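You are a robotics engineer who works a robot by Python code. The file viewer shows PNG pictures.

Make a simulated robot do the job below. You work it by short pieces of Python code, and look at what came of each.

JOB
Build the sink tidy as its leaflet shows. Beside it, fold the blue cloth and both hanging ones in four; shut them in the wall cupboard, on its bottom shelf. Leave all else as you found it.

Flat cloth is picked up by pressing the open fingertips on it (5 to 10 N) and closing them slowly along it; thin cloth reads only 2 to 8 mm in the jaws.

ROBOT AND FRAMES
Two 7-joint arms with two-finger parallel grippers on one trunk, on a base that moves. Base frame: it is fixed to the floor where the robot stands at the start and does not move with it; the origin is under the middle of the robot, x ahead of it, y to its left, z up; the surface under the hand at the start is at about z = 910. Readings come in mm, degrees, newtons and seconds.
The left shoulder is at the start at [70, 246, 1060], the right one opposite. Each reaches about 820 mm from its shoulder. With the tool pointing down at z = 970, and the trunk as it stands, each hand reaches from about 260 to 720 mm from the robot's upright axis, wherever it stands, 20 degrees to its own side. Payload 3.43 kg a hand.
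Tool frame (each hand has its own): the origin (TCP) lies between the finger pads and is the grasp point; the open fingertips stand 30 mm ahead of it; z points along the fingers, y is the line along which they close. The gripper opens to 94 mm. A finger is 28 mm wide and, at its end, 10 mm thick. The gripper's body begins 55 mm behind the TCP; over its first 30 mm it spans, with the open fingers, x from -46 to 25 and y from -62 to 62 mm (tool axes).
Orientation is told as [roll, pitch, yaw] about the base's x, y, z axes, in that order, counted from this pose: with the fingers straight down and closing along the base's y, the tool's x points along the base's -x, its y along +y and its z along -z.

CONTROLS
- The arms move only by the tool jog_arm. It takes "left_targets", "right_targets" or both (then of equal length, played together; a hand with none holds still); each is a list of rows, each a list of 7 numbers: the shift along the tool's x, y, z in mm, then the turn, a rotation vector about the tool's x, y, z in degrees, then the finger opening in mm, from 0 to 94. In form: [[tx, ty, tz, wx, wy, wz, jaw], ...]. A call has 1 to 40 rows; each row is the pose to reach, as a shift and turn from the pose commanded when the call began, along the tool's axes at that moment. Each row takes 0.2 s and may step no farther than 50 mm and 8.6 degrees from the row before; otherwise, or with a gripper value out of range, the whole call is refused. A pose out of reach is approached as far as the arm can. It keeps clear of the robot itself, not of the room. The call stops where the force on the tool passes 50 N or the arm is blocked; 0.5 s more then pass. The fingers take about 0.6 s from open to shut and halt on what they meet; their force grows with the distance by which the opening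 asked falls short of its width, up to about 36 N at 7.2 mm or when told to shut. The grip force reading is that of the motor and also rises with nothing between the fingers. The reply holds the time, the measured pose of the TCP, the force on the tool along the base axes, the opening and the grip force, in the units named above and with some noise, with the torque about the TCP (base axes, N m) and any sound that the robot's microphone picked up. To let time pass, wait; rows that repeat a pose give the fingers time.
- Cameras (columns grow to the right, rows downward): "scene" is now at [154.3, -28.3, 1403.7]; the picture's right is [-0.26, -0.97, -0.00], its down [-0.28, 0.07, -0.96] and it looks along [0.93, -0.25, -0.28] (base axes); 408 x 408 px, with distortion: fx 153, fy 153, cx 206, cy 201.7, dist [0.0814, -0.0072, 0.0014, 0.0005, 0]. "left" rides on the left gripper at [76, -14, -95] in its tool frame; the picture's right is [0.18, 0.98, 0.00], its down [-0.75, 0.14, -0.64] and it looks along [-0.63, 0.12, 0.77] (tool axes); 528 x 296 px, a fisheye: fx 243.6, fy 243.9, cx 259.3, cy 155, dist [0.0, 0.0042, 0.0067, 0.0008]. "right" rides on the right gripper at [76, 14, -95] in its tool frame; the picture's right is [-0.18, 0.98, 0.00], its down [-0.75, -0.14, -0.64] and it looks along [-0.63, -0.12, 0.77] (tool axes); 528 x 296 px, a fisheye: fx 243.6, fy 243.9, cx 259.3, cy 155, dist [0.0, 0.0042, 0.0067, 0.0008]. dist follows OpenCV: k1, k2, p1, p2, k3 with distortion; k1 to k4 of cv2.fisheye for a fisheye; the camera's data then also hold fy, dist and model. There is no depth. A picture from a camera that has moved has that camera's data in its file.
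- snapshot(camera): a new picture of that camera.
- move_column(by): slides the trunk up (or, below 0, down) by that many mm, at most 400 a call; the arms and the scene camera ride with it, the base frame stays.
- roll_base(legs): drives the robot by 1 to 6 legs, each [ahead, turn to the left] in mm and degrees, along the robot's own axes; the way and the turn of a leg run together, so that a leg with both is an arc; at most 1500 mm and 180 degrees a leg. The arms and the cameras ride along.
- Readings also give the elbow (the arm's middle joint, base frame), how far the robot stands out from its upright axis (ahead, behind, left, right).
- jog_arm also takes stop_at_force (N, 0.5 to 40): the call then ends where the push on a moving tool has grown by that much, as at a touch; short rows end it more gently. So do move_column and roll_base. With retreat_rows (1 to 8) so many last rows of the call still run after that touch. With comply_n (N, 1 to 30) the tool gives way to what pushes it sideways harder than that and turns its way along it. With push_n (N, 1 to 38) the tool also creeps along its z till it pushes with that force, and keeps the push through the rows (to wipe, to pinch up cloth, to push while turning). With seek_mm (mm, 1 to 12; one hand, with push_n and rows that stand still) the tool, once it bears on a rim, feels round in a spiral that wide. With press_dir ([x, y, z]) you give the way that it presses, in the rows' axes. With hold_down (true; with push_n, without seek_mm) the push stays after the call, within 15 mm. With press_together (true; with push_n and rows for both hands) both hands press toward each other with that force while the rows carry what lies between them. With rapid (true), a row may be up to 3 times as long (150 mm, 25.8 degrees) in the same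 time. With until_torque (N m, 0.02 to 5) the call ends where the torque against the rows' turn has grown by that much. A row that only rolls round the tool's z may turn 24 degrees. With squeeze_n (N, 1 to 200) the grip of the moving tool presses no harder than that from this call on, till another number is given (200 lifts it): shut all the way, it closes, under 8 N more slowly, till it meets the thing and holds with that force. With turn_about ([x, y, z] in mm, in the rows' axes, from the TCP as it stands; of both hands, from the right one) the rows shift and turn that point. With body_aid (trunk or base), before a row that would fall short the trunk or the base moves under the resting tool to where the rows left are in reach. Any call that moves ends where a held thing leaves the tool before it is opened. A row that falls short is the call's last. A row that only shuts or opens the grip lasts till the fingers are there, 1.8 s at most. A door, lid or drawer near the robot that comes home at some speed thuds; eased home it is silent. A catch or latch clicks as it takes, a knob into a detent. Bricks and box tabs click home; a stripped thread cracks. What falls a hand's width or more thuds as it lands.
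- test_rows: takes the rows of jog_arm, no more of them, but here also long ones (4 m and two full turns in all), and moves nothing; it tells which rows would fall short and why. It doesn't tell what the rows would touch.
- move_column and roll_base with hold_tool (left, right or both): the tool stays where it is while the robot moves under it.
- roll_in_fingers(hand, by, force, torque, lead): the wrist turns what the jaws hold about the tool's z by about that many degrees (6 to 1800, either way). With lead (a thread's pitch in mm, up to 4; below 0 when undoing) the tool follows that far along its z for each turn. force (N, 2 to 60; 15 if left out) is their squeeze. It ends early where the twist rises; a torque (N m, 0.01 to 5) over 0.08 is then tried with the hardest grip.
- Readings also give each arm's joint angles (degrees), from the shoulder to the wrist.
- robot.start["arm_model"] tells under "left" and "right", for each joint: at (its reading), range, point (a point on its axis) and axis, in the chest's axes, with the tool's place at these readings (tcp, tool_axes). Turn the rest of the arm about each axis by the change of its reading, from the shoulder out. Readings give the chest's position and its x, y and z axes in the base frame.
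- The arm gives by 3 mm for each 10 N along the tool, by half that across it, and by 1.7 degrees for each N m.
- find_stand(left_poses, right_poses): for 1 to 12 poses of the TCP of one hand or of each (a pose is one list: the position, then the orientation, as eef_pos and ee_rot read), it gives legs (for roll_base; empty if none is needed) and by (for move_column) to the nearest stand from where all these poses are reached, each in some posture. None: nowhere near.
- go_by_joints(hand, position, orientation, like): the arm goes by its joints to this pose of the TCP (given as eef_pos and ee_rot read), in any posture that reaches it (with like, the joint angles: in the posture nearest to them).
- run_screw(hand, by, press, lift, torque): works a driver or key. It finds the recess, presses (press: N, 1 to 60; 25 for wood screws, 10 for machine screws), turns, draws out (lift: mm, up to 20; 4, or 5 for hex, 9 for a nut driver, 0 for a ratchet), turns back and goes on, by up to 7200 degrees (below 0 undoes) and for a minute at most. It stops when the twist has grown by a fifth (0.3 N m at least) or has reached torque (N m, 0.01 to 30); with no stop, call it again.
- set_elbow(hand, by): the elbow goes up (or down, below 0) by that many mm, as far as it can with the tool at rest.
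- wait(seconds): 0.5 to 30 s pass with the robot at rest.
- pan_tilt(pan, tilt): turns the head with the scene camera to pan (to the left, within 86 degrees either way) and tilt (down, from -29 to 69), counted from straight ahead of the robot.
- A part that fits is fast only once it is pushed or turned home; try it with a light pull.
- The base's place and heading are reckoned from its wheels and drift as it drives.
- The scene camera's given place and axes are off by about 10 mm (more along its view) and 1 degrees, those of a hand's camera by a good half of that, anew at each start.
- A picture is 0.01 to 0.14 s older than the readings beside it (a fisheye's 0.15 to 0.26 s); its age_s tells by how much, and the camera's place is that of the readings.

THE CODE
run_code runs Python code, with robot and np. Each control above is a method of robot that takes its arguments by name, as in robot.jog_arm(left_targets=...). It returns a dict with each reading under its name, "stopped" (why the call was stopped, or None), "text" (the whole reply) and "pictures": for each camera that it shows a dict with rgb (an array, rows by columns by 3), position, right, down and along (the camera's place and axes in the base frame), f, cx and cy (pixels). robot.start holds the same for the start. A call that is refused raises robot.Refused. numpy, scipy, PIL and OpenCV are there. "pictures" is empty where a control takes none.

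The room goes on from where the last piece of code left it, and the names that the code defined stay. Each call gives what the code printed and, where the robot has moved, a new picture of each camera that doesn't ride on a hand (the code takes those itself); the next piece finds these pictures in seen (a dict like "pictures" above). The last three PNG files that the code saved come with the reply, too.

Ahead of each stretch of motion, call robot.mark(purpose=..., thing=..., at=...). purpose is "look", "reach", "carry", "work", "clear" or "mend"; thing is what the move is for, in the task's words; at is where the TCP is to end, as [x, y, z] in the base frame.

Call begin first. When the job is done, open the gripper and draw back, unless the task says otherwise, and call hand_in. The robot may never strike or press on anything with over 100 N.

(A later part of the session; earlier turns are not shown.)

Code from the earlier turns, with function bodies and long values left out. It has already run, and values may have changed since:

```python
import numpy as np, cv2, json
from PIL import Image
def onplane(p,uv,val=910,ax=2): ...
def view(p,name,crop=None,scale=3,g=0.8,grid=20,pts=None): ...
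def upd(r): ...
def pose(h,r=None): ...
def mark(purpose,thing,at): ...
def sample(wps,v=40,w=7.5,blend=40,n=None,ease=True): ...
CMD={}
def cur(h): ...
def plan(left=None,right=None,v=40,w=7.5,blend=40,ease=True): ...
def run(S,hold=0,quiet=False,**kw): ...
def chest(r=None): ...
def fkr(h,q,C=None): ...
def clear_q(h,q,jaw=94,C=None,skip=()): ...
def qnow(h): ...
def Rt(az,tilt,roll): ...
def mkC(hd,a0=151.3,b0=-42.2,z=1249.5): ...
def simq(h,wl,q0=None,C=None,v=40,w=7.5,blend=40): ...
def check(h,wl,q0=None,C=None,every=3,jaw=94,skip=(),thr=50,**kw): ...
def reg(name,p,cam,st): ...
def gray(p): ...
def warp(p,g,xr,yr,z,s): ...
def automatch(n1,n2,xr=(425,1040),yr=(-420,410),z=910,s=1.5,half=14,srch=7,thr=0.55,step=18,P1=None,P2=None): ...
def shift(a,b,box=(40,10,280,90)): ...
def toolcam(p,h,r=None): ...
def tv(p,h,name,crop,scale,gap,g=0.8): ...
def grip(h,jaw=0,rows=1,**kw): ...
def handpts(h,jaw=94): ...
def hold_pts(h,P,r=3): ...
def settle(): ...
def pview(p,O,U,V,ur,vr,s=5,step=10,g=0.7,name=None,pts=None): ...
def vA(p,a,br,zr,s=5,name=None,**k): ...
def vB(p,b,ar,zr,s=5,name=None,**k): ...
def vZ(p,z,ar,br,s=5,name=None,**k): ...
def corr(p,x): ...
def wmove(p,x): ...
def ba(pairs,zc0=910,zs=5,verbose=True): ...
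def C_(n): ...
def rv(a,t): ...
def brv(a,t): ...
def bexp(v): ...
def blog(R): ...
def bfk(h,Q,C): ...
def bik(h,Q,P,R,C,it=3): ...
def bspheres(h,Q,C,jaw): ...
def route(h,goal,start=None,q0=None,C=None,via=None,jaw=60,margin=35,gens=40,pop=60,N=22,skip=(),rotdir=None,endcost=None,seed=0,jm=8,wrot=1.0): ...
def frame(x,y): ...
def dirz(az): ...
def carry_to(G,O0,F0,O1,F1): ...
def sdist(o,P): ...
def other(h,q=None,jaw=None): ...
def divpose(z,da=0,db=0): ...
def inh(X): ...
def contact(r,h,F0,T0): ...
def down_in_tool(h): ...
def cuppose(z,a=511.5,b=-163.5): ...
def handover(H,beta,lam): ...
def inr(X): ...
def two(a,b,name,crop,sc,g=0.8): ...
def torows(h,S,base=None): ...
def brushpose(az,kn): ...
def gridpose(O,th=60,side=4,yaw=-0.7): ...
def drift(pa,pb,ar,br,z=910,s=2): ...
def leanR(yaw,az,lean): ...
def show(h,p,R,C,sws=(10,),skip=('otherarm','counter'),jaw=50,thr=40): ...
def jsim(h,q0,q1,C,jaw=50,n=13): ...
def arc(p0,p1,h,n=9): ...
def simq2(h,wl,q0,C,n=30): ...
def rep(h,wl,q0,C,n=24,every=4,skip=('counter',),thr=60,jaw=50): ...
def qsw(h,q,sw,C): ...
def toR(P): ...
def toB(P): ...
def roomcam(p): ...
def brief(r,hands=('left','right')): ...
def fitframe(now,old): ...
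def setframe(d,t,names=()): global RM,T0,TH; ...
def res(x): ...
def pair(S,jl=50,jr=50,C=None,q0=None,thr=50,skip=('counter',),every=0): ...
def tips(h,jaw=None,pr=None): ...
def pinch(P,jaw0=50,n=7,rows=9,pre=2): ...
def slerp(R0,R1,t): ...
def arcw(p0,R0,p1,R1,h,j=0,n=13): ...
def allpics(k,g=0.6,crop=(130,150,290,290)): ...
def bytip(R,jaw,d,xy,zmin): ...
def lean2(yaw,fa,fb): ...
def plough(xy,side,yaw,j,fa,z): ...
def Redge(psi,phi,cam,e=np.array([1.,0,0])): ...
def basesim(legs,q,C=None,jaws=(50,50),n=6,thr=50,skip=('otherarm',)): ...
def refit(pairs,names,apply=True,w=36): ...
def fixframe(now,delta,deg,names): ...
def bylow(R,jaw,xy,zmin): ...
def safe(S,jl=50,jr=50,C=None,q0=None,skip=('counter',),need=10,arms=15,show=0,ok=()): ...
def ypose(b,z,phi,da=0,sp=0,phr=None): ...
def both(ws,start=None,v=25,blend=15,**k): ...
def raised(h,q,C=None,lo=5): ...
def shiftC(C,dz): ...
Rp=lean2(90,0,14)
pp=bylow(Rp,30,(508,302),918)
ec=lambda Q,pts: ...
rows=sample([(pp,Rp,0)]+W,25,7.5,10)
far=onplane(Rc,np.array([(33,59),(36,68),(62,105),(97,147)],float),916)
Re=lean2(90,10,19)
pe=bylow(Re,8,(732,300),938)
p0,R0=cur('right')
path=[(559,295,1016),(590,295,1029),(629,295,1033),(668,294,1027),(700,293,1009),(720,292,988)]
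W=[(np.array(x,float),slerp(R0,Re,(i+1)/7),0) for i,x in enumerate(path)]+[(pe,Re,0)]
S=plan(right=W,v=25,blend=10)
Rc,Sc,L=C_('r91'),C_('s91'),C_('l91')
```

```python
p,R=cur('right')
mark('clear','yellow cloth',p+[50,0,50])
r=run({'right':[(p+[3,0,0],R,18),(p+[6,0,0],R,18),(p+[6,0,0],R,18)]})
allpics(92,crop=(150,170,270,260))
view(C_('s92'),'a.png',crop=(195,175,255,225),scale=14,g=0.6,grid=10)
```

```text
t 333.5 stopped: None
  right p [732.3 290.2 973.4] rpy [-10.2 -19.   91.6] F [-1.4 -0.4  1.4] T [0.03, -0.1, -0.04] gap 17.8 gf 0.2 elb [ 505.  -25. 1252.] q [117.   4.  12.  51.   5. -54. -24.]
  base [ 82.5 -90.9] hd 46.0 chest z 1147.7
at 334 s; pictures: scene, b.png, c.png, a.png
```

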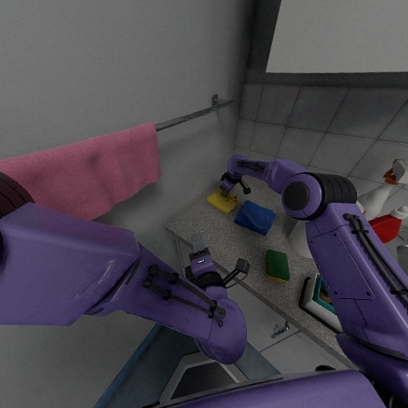

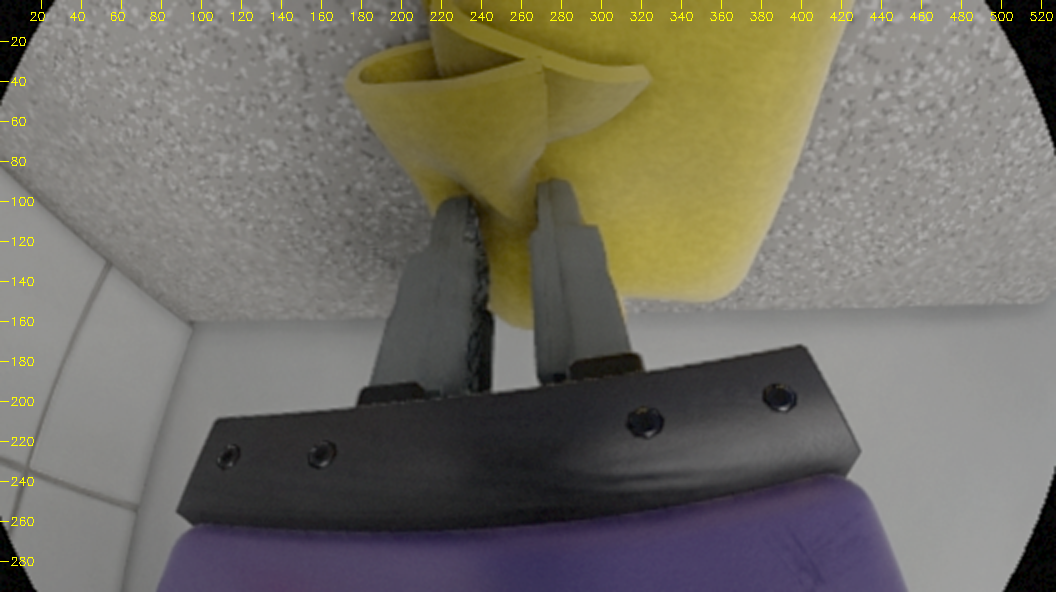

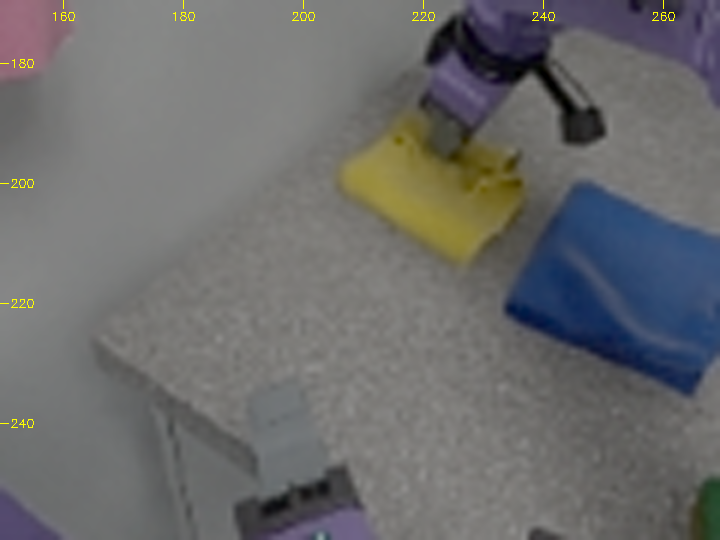

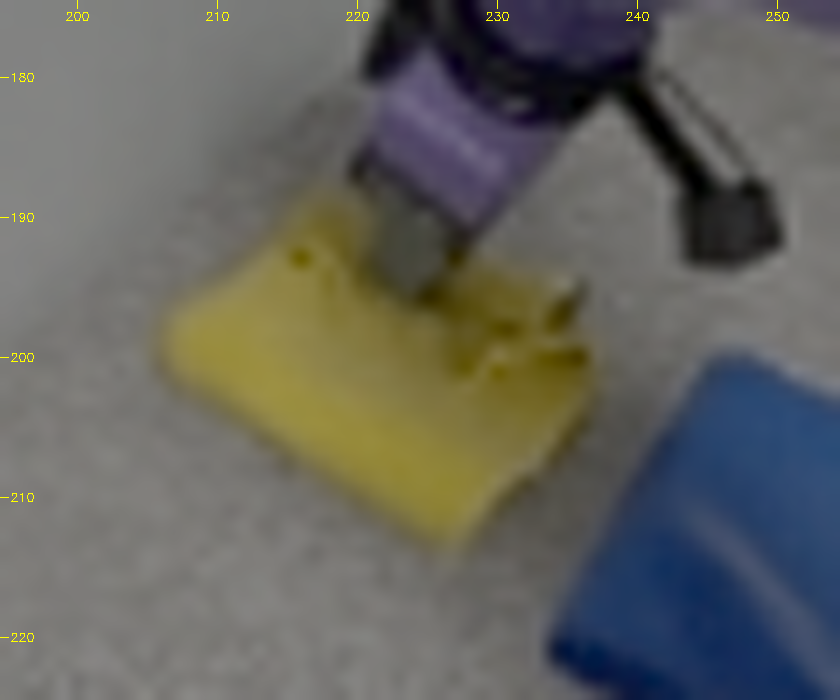

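```python
W=[]
for a,z,fa in ((752,941,14),(768,945,19),(782,962,23),(780,1005,23)):
    R=lean2(90,fa,19); W.append((bylow(R,18,(a,300),z),R,18))
S=plan(right=W,v=16,blend=8)
if safe(S):
    r=run(S); allpics(93,crop=(150,170,270,260))
    vZ(C_('r93'),922,(590,820),(190,410),s=4,g=0.6,name='a.png')
```

```text
right 8 rows, end q [121, 0, 6, 47, 1, -54, -21] elb [ 488.  -20. 1273.] err 0.000 {}
  arms apart 91 at 2
   every row is in reach
t 335.5 stopped: None
  right p [ 769.7  290.9 1042.1] rpy [-23.1 -17.4  93.9] F [-0.3  0.1  1. ] T [-0.04, -0.02, -0.07] gap 17.6 gf 0.0 elb [ 489.  -20. 1272.] q [121.  -0.   6.  47.   1. -54. -21.]
  base [ 82.5 -90.9] hd 46.0 chest z 1147.7
at 336 s; pictures: scene, b.png, c.png, a.png
```

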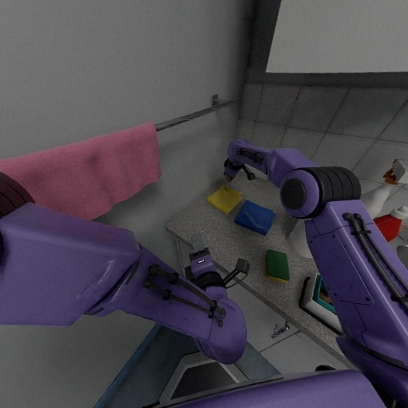

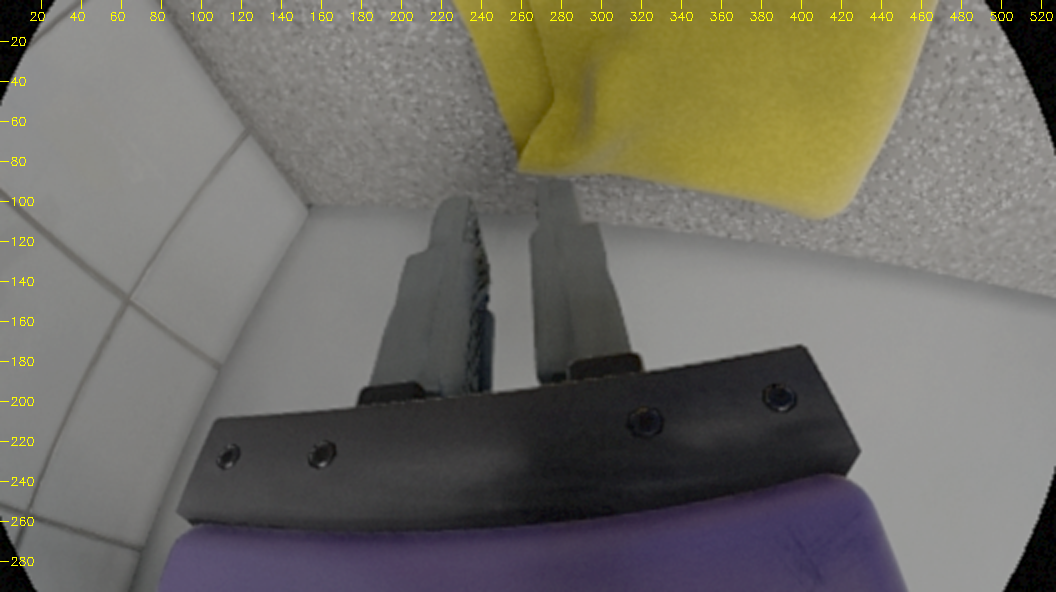

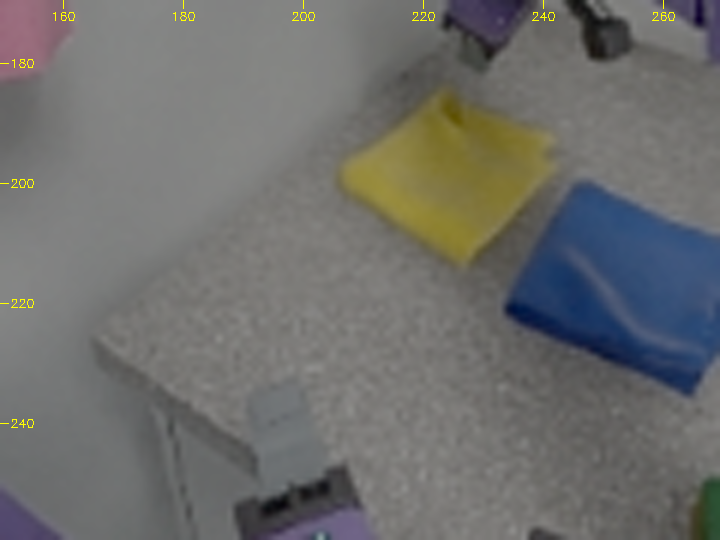

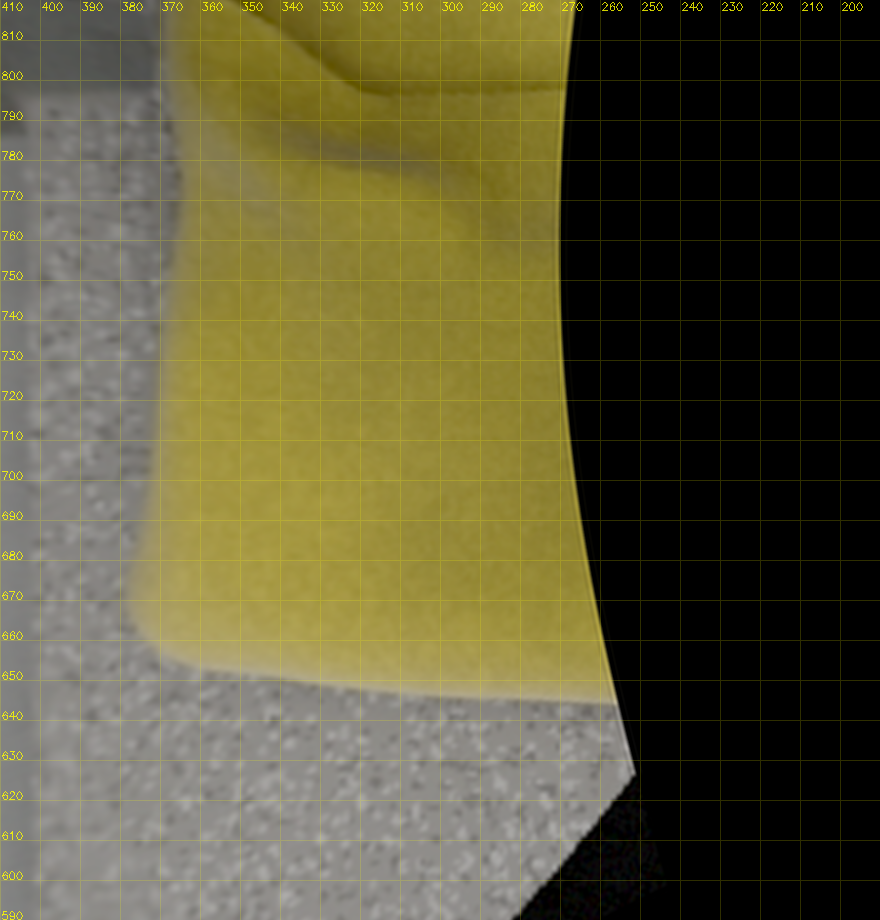

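```python
Rc,Sc=C_('r93'),C_('s93')
ims=[vZ(c,918,(600,880),(170,410),s=3.2,g=0.6) for c in (Rc,Sc)]
Image.fromarray(np.hstack(ims)).save('a.png')
view(Sc,'b.png',crop=(195,175,255,225),scale=14,g=0.6,grid=10)
view(Rc,'c.png',crop=(210,0,480,130),scale=5,g=0.6)
print(Rc['position'])
```

```text
[ 724.2  194.8 1099.7]
at 336 s; pictures: a.png, b.png, c.png
```

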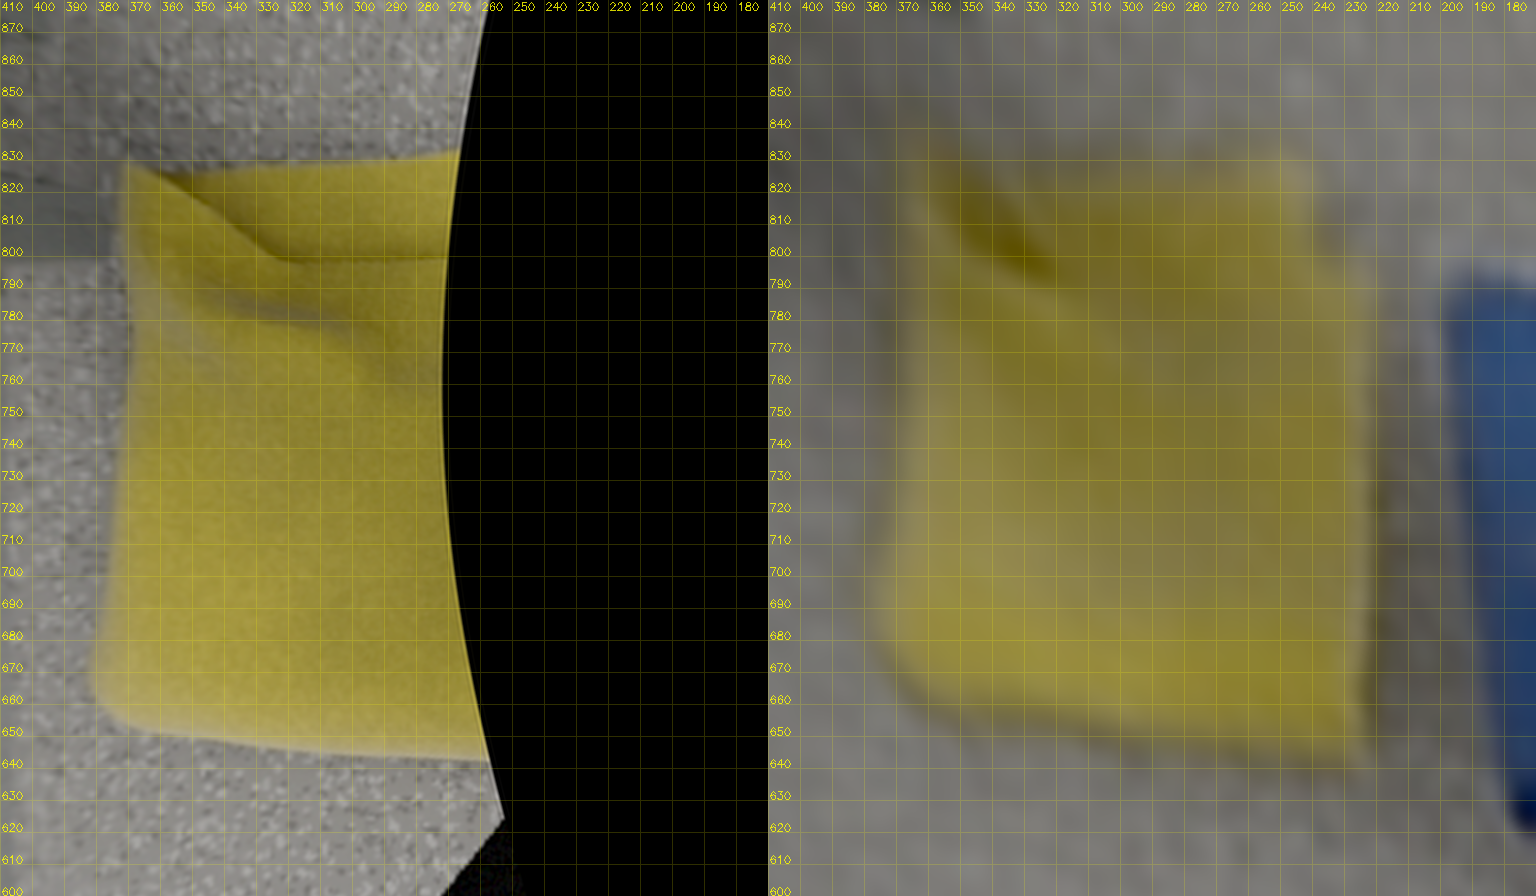

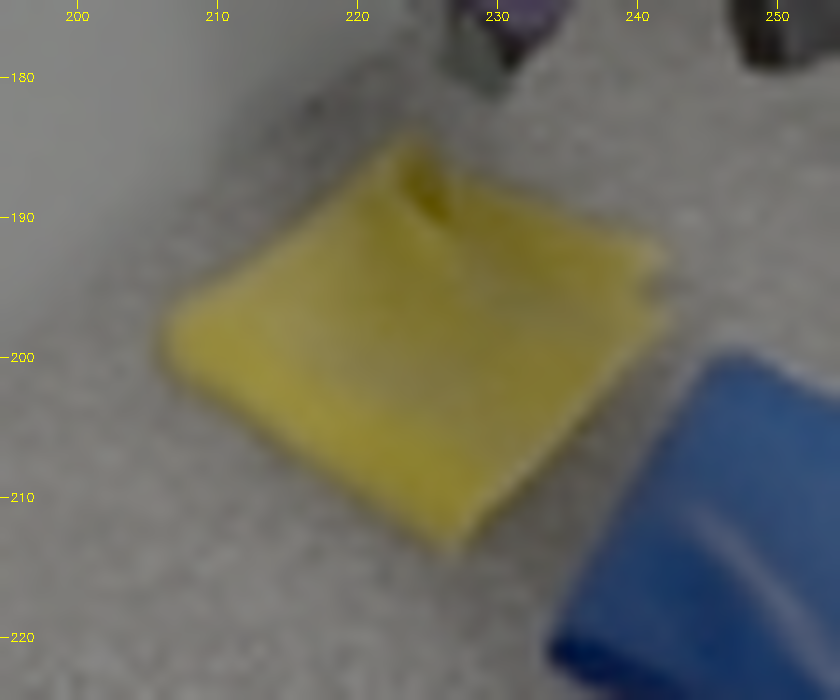

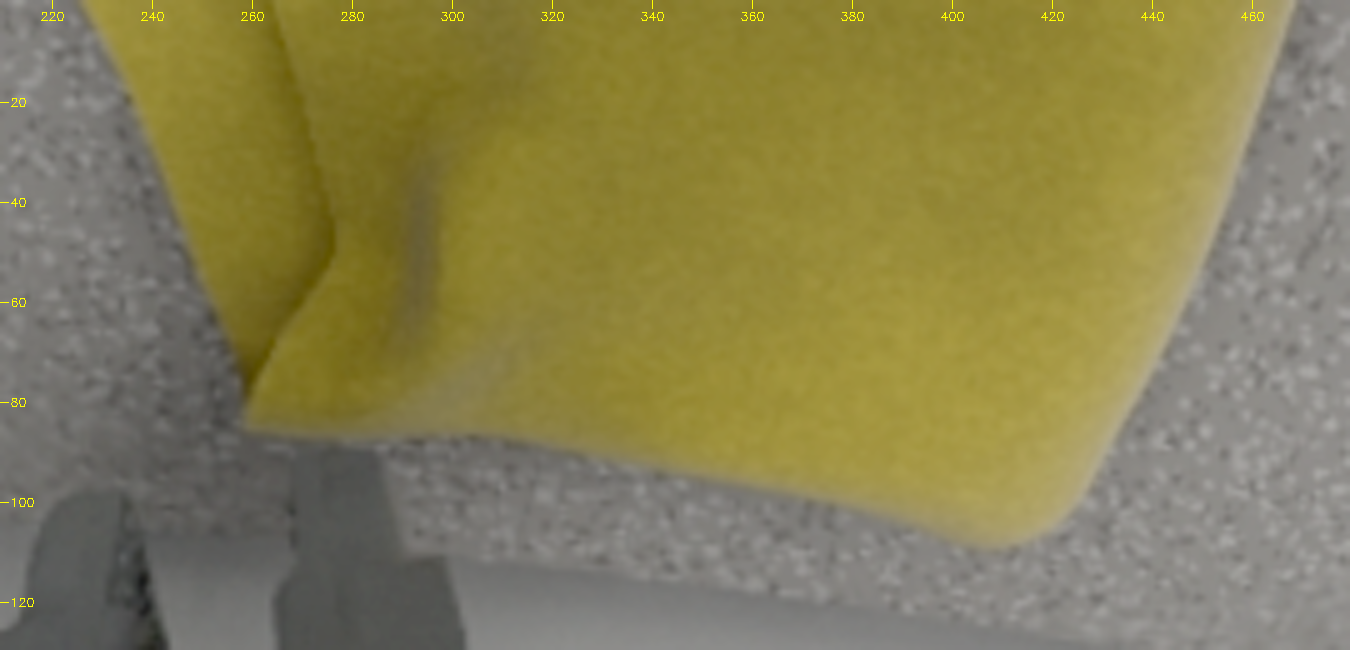

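```python
q={h:np.array(qnow(h)) for h in ('left','right')}
C1=basesim([[0,20]],q,skip=('otherarm','counter'))
# right arm with the tool held
p,R=pose('right'); qq=q['right'][None]
for hd in np.linspace(46,66,11):
    Ci=mkC(hd,*chest()[0]); qq,e=bik('right',qq,p[None],R[None],Ci); qq,e=bik('right',qq,p[None],R[None],Ci)
print(np.round(qq),e,np.round(fkr('right',qq[0],C1)[2][3]),{k:(round(v[0]),v[1]) for k,v in clear_q('right',qq[0],30,C1,('otherarm',)).items() if v[0]<60})
for fa,fb in ((-5,18),(-10,20)):
    R=lean2(90,fa,fb); show('right',bylow(R,26,(788,298),918),R,C1,sws=(10,30))
```

```text
base ends [  83.  -91. 1148.] 66 {'left': [262.0, 242.0, 1060.0], 'right': [598.0, 503.0, 1042.0]} {('right', 'leftwall'): (-104, 'grip'), ('right', 'pink'): (28, 'fore'), ('right', 'rail'): (47, 'fore')}
[[143.  17. -12.  81.  -7. -37. -25.]] [0.] [ 497.    5. 1351.] {}
right [790, 289, 953] wd 591
     sw 10 [119, 30, -5, 50, 27, -69, -39] {}
     sw 30 [118, 39, 14, 50, 5, -70, -29] | [118, 39, 14, 50, 146, 70, 112] {}
right [793, 288, 954] wd 601
     sw 10 [115, 32, -3, 44, 35, -77, -38] {}
     sw 30 [114, 40, 16, 44, 12, -76, -31] | [114, 40, 16, 44, 149, 76, 106] {}
at 336 s; pictures: none, as the robot has not moved
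```

```python
mark('mend','yellow cloth',pose('right')[0])
r=robot.roll_base(legs=[[0,24]],hold_tool='right'); upd(r); CMD['left']=CMD['right']=None; brief(r,('left','right'))
allpics(94,crop=(0,60,408,300))
view(C_('s94'),'c.png',crop=(0,60,408,300),scale=4,g=0.6)
for c in ((690,400-20),(860,320),(700,250),(600,320),(880,280)):
    try: print(c,drift(C_('r93'),C_('r94'),(c[0]-36,c[0]+36),(c[1]-36,c[1]+36)))
    except Exception as e: print(e)
```

```text
t 340.9 stopped: None
  left p [ 240.3  252.4 1060. ] rpy [-75.6  10.9 167.2] F [-3.5  0.6 -0.8] T [0.07, -0.23, -0.49] gap 29.8 gf 0.0 elb [  12.  210. 1357.] q [141. -10.  66. 131.  24. 118.  28.]
  right p [ 771.9  287.  1042.2] rpy [-22.8 -17.6  93.5] F [-0.3  1.2  1.3] T [-0.16, 0.01, -0.11] gap 17.6 gf 0.1 elb [ 498.    8. 1359.] q [148.  20. -17.  85.  -8. -35. -26.]
  base [ 79.9 -88.7] hd 69.5 chest z 1148.0
(690, 380) (-5.0, 9.5, 0.91)
(860, 320) (-2.5, 10.0, 0.96)
(700, 250) (-19.0, -17.5, 1.0)
(600, 320) (-6.0, 7.5, 0.97)
(880, 280) (-1.5, 10.0, 0.93)
at 341 s; pictures: scene, a.png, b.png, c.png
```

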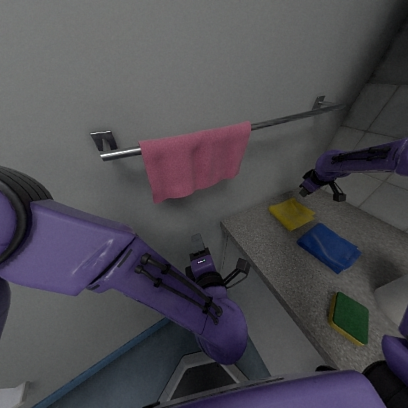

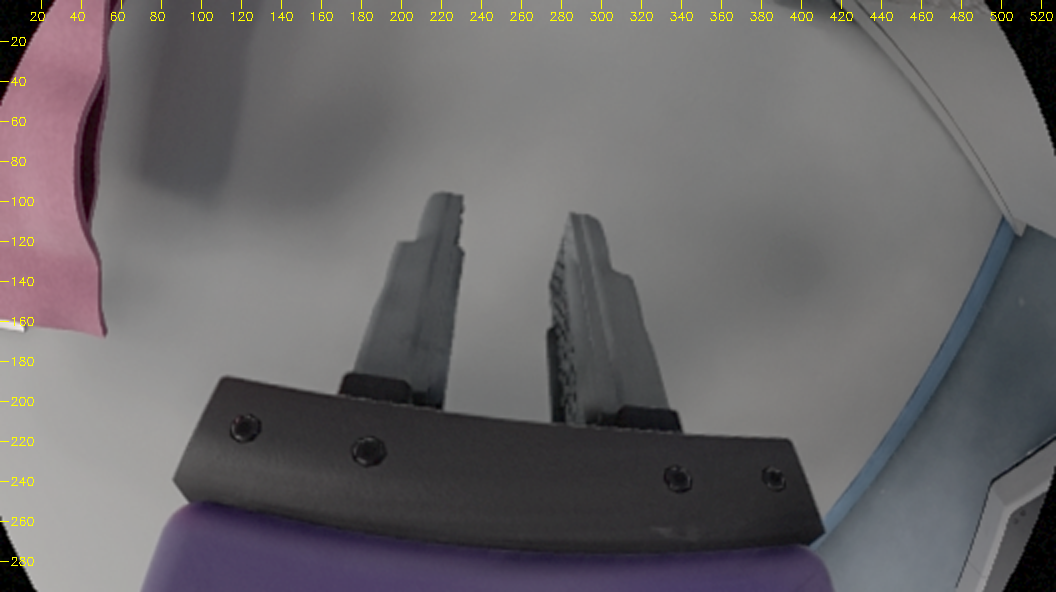

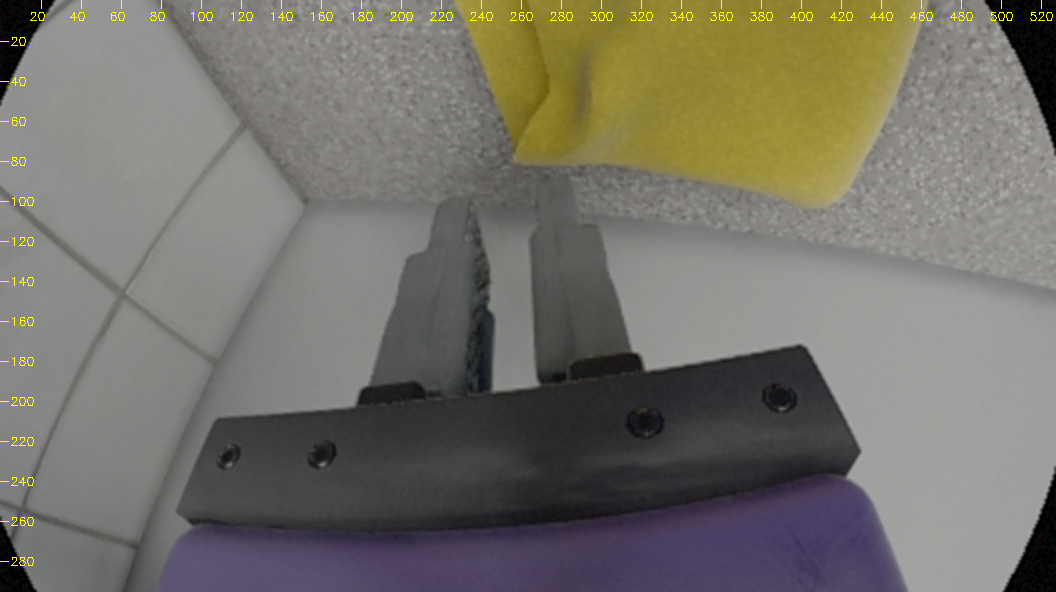

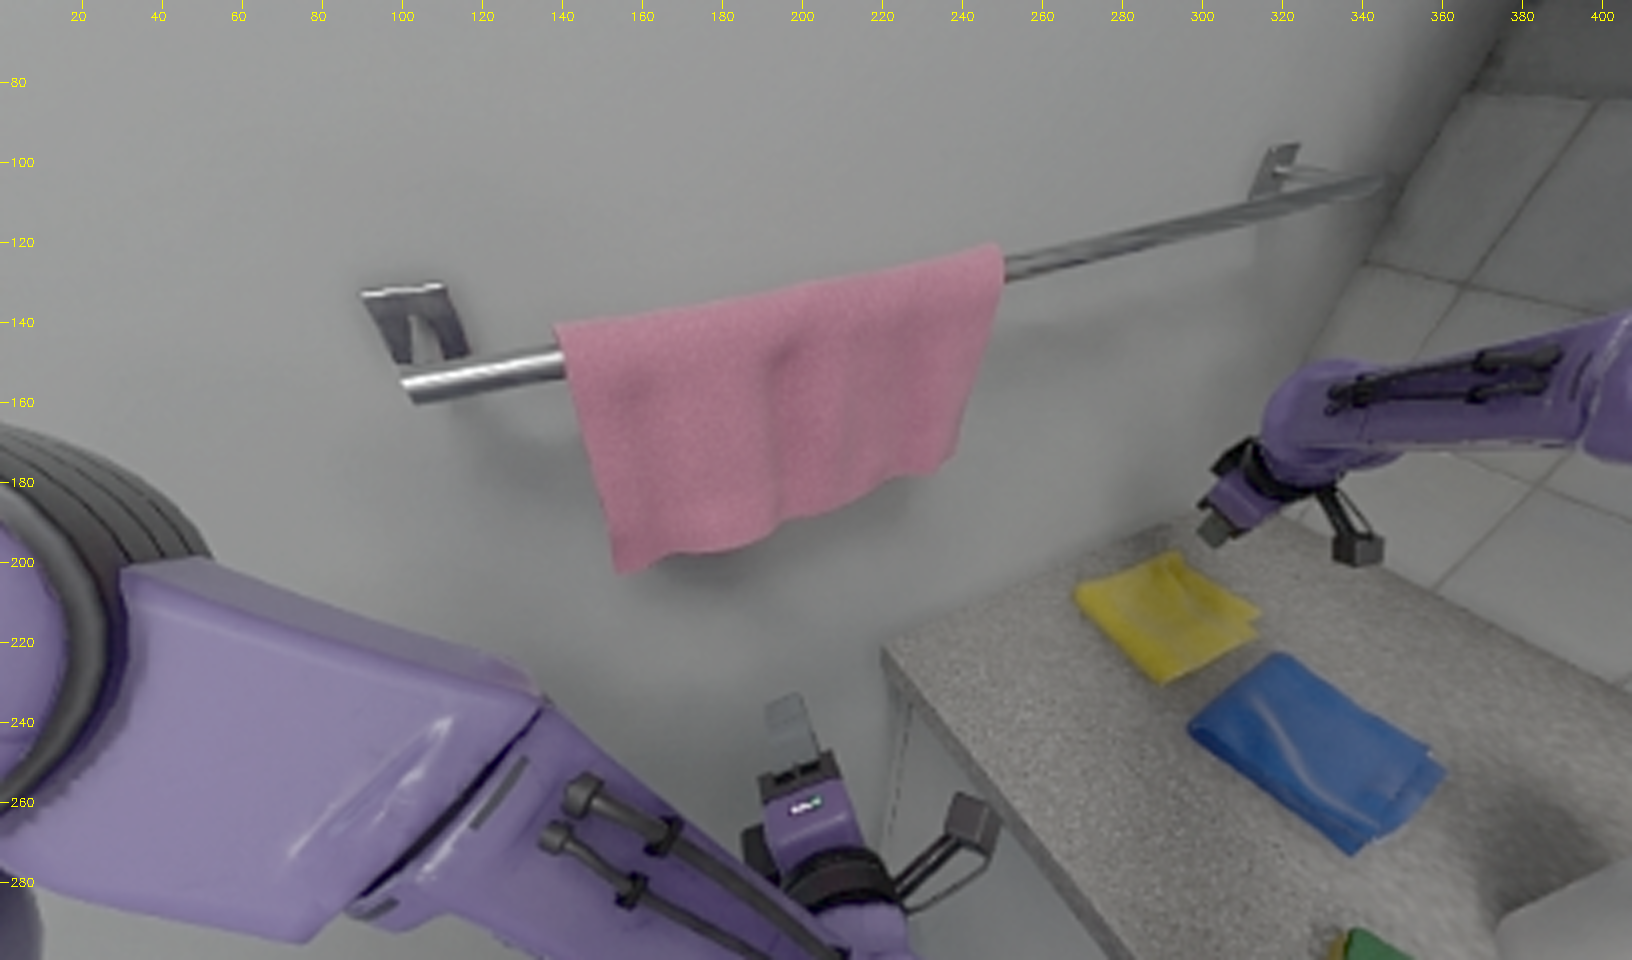

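```python
fixframe([(860,320),(600,320),(880,280),(690,380)],[(-2.5,10),(-6,7.5),(-1.5,10),(-5,9.5)],0.6,['l94','r94','s94'])
print(pose('right')[0],chest()[0])
Rp=lean2(90,-6,17); pp=bylow(Rp,28,(786,297),916); show('right',pp,Rp,chest())
S=plan(right=[(pp+[0,0,22],Rp,28),(pp+[0,0,9],Rp,28)],v=30,blend=10)
print(safe(S))
if True:
    mark('mend','yellow cloth',pp)
    r=run(S); allpics(95,crop=(240,170,360,270)); print(tips('right'))
    vZ(C_('r95'),916,(700,870),(200,410),s=4,g=0.6,name='a.png')
```

```text
res [[-1.2, 0.3], [2.3, 0.1], [-1.8, 0.5], [0.7, -1.0]]
[ 768.6  296.4 1042.2] [  83.4  -88.5 1148. ]
right [789, 288, 951] wd 579
     sw 10 [125, 35, -10, 56, 27, -68, -41] {}
right 6 rows, end q [126, 42, 2, 56, 10, -69, -32] elb [ 584.    9. 1253.] err 0.000 {}
  arms apart 159 at 0
   every row is in reach
True
t 342.7 stopped: None
  right p [788.7 288.1 960.5] rpy [  6.1 -16.8  89.1] F [-0.4 -0.7  0.8] T [0.07, -0.04, -0.02] gap 26.7 gf 0.0 elb [ 584.   10. 1254.] q [126.  41.   2.  56.  10. -69. -32.]
  base [ 80.5 -86.5] hd 70.1 chest z 1148.0
[[799.8 310.4 934.6]
 [799.3 283.6 926.5]
 [809.7 310.5 933.5]
 [809.3 283.7 925.5]
 [771.9 310.  937.4]
 [771.5 283.2 929.3]
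 [762.  309.8 938.4]
 [761.5 283.  930.3]]
at 343 s; pictures: scene, b.png, c.png, a.png
```

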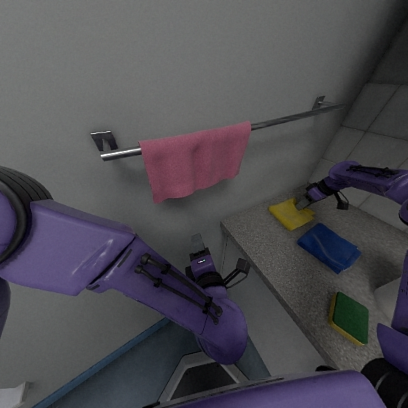

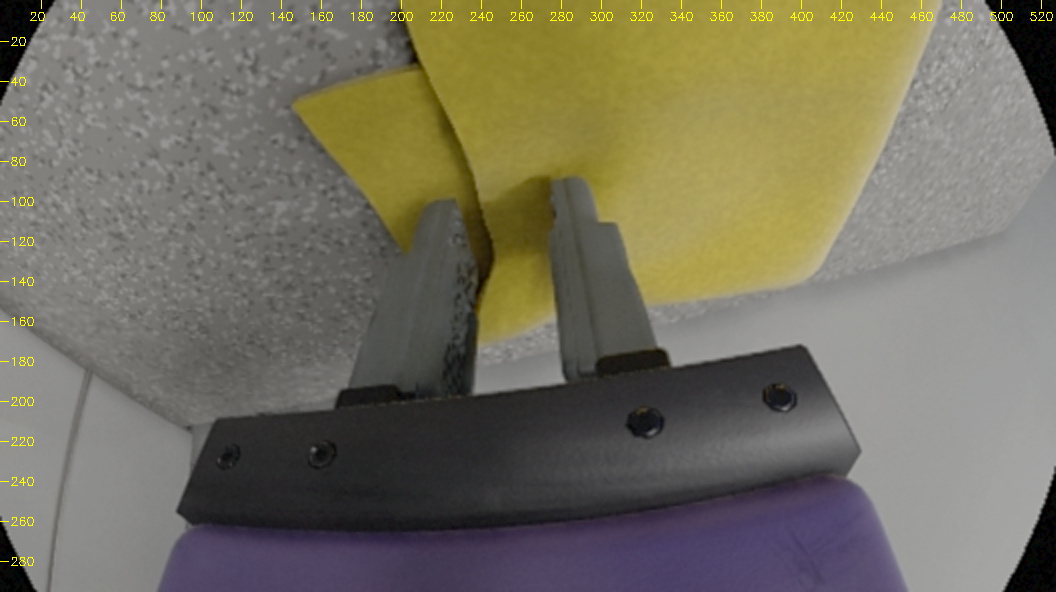

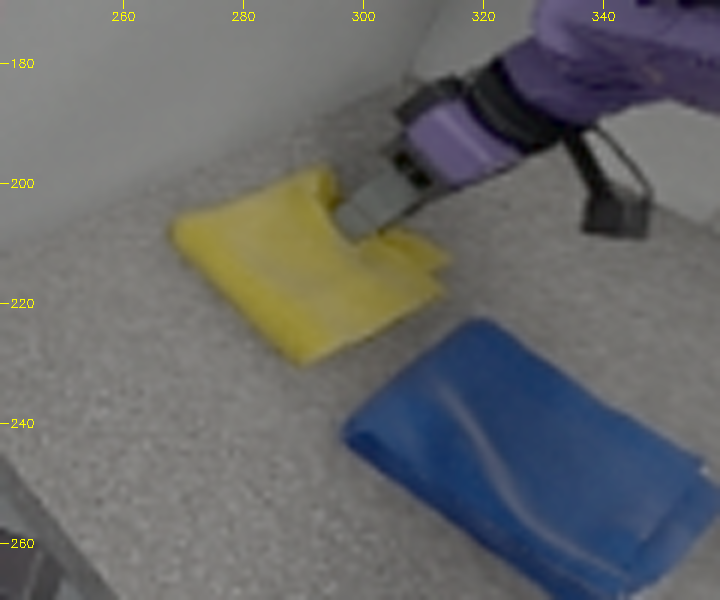

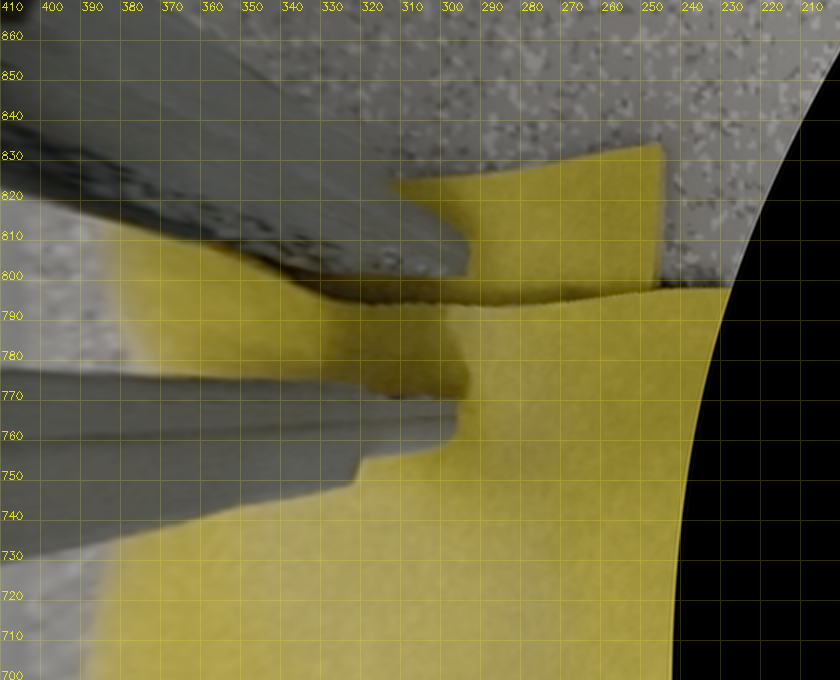

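```python
h='right'
pp=pp+[1,0,1]
r=run({h:[(pp+[0,0,2],Rp,28),(pp,Rp,28)]},quiet=True)
p,R=cur(h)
r=run({h:[(p,R,28)]*3+[(p,R,18),(p,R,0)]},push_n=7,press_dir=down_in_tool(h))
allpics(96,crop=(240,170,360,270)); print(tips(h))
vZ(C_('r96'),916,(630,870),(200,410),s=3.5,g=0.6,name='a.png')
```

```text
t 345.6 stopped: None
  right p [789.5 288.  949.7] rpy [  6.  -17.5  89.1] F [-2.  -2.   9.3] T [0.11, 0.06, -0.06] gap 3.5 gf 32.8 elb [ 585.   11. 1247.] q [125.  42.   2.  56.  10. -67. -34.]
  base [ 80.5 -86.5] hd 70.1 chest z 1148.1
[[786.7 310.4 925.5]
 [786.3 283.7 917. ]
 [796.7 310.5 924.5]
 [796.2 283.8 916. ]
 [786.7 310.4 925.5]
 [786.3 283.7 917. ]
 [776.8 310.2 926.5]
 [776.3 283.5 918. ]]
at 346 s; pictures: scene, b.png, c.png, a.png
```

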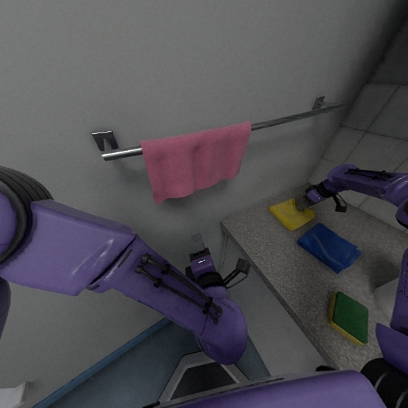

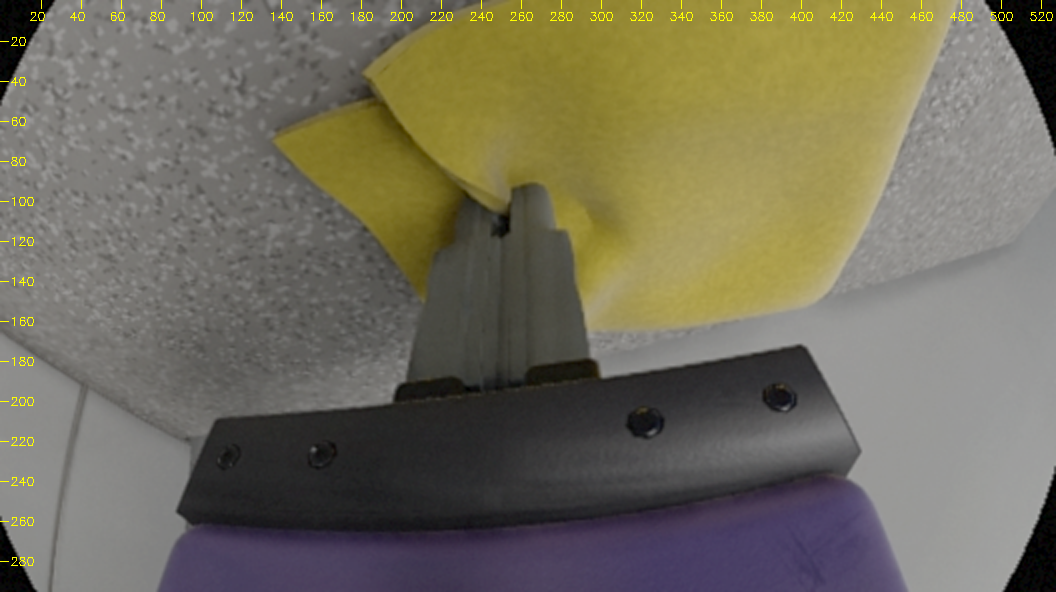

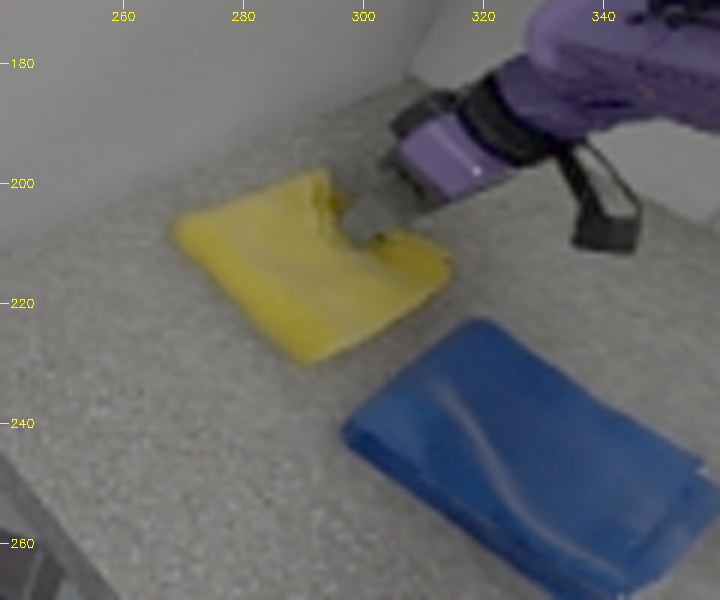

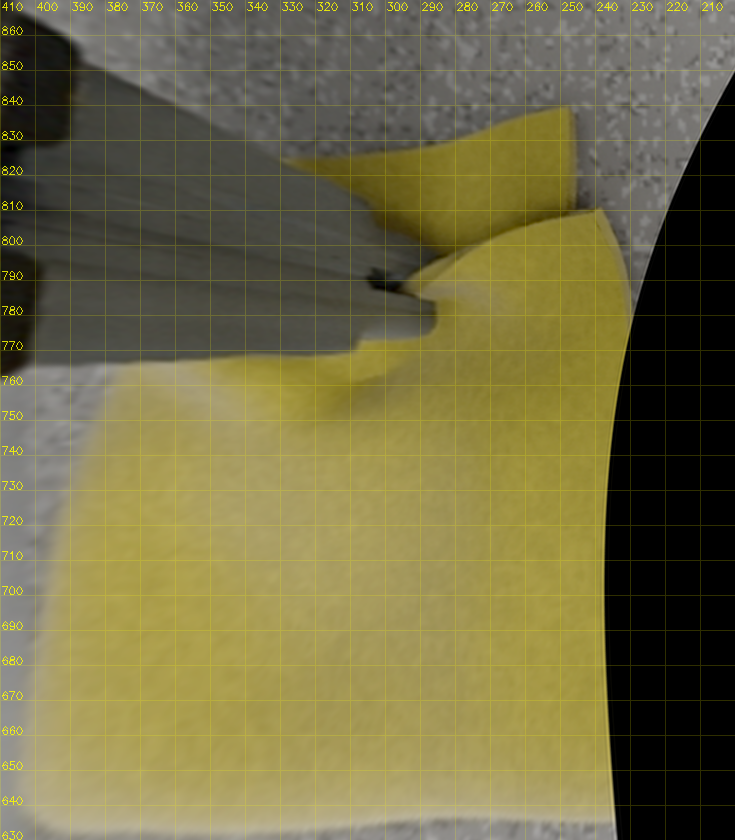

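```python
h='right'; p,R=cur(h)
Rq=lean2(0,20,0); pq=bylow(Rq,44,(793,286),918); show(h,pq,Rq,chest()); print(pq+Rq@[14,0,30])
S=plan(right=[(p+[0,0,6],R,22),(p+[0,0,26],slerp(R,Rq,.15),30),(pq+[0,0,26],slerp(R,Rq,.85),44),(pq+[0,0,12],Rq,44)],v=25,w=8,blend=8)
S['right']=[(p+[0,0,3],R,20)]+S['right']
if safe(S):
    mark('mend','yellow cloth',pq)
    r=run(S); allpics(97,crop=(240,170,360,270)); print(tips('right'))
    vZ(C_('r97'),918,(690,870),(200,410),s=4,g=0.6,name='a.png')
```

```text
right [783, 286, 951] wd 547
     sw 10 [129, 26, -7, 69, -20, -54, 80] | [129, 26, -7, 69, 132, 54, -128] {}
[779.8 286.  918. ]
right 15 rows, end q [124, 7, -31, 69, 23, -51, 56] elb [ 471.  111. 1287.] err 0.000 {}
  arms apart 126 at 14
   every row is in reach
t 349.0 stopped: None
  right p [783.4 286.7 958.5] rpy [ -0.6 -20.1   0.5] F [0.2 0.6 0.6] T [-0.04, 0.01, -0.05] gap 43.3 gf 0.0 elb [ 472.  113. 1284.] q [124.   7. -31.  69.  23. -51.  56.]
  base [ 80.5 -86.5] hd 70.1 chest z 1148.0
   right off by [ 0.7  0.7 -4.5]
[[807.  264.6 935.4]
 [780.7 264.4 925.7]
 [807.  254.6 935.5]
 [780.7 254.4 925.8]
 [806.8 308.6 934.9]
 [780.5 308.4 925.3]
 [806.8 318.6 934.8]
 [780.5 318.4 925.2]]
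at 349 s; pictures: scene, b.png, c.png, a.png
```

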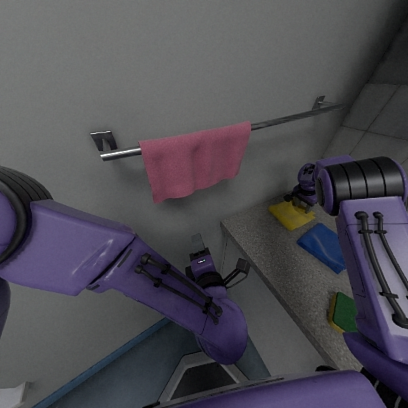

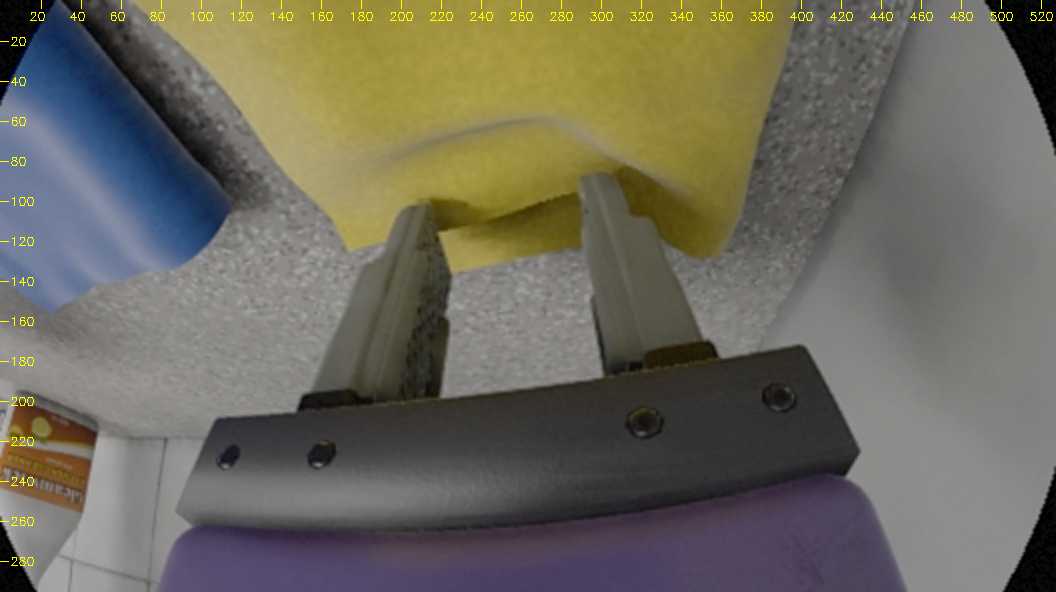

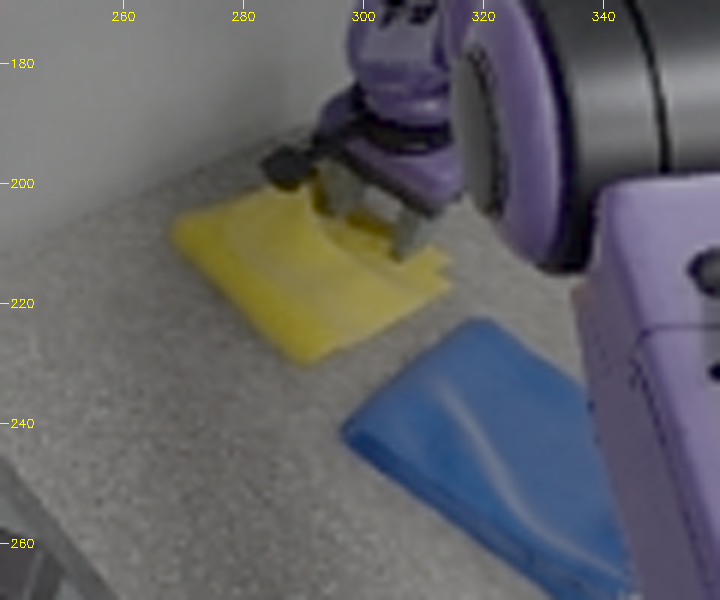

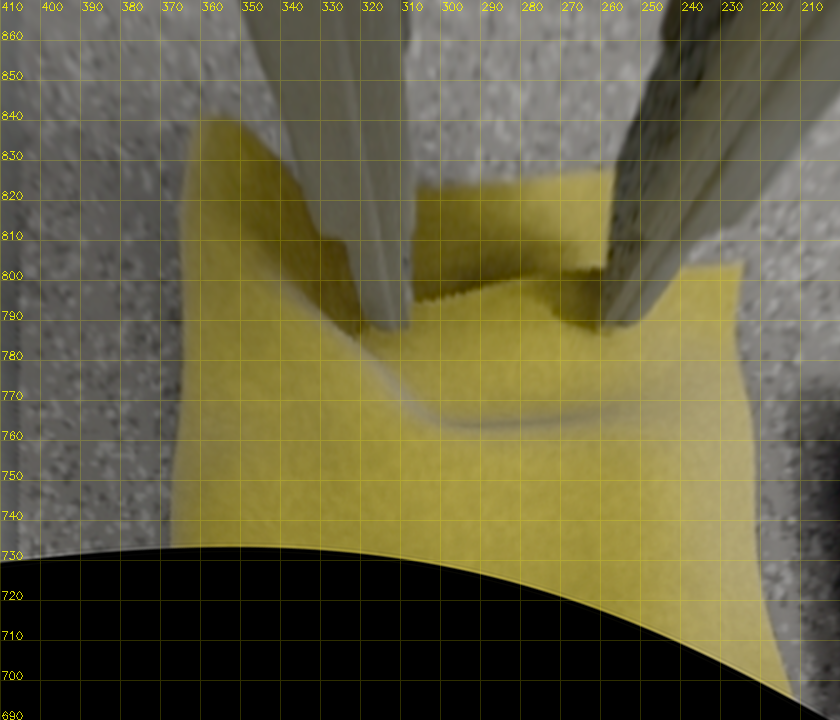

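```python
h='right'
pq=pq+[-3,0,1]
r=run({h:[(pq+[0,0,2],Rq,44),(pq,Rq,44)]},quiet=True)
p,R=cur(h)
r=run({h:[(p,R,44)]*3+[(p,R,30),(p,R,18),(p,R,0)]},push_n=8,press_dir=down_in_tool(h))
allpics(98,crop=(240,170,360,270)); print(tips(h)[:,2].min())
```

```text
t 356.5 stopped: None
  right p [779.4 286.4 949. ] rpy [  0.3 -20.2  -0.3] F [-0.1  1.4  7.8] T [-0.06, 0.1, -0.06] gap 8.7 gf 3.5 elb [ 471.  115. 1282.] q [123.   7. -31.  71.  23. -48.  56.]
  base [ 80.5 -86.5] hd 70.1 chest z 1148.0
   right off by [-0.9  0.2 -3.5]
915.962281314906
at 357 s; pictures: scene, a.png, b.png, c.png
```

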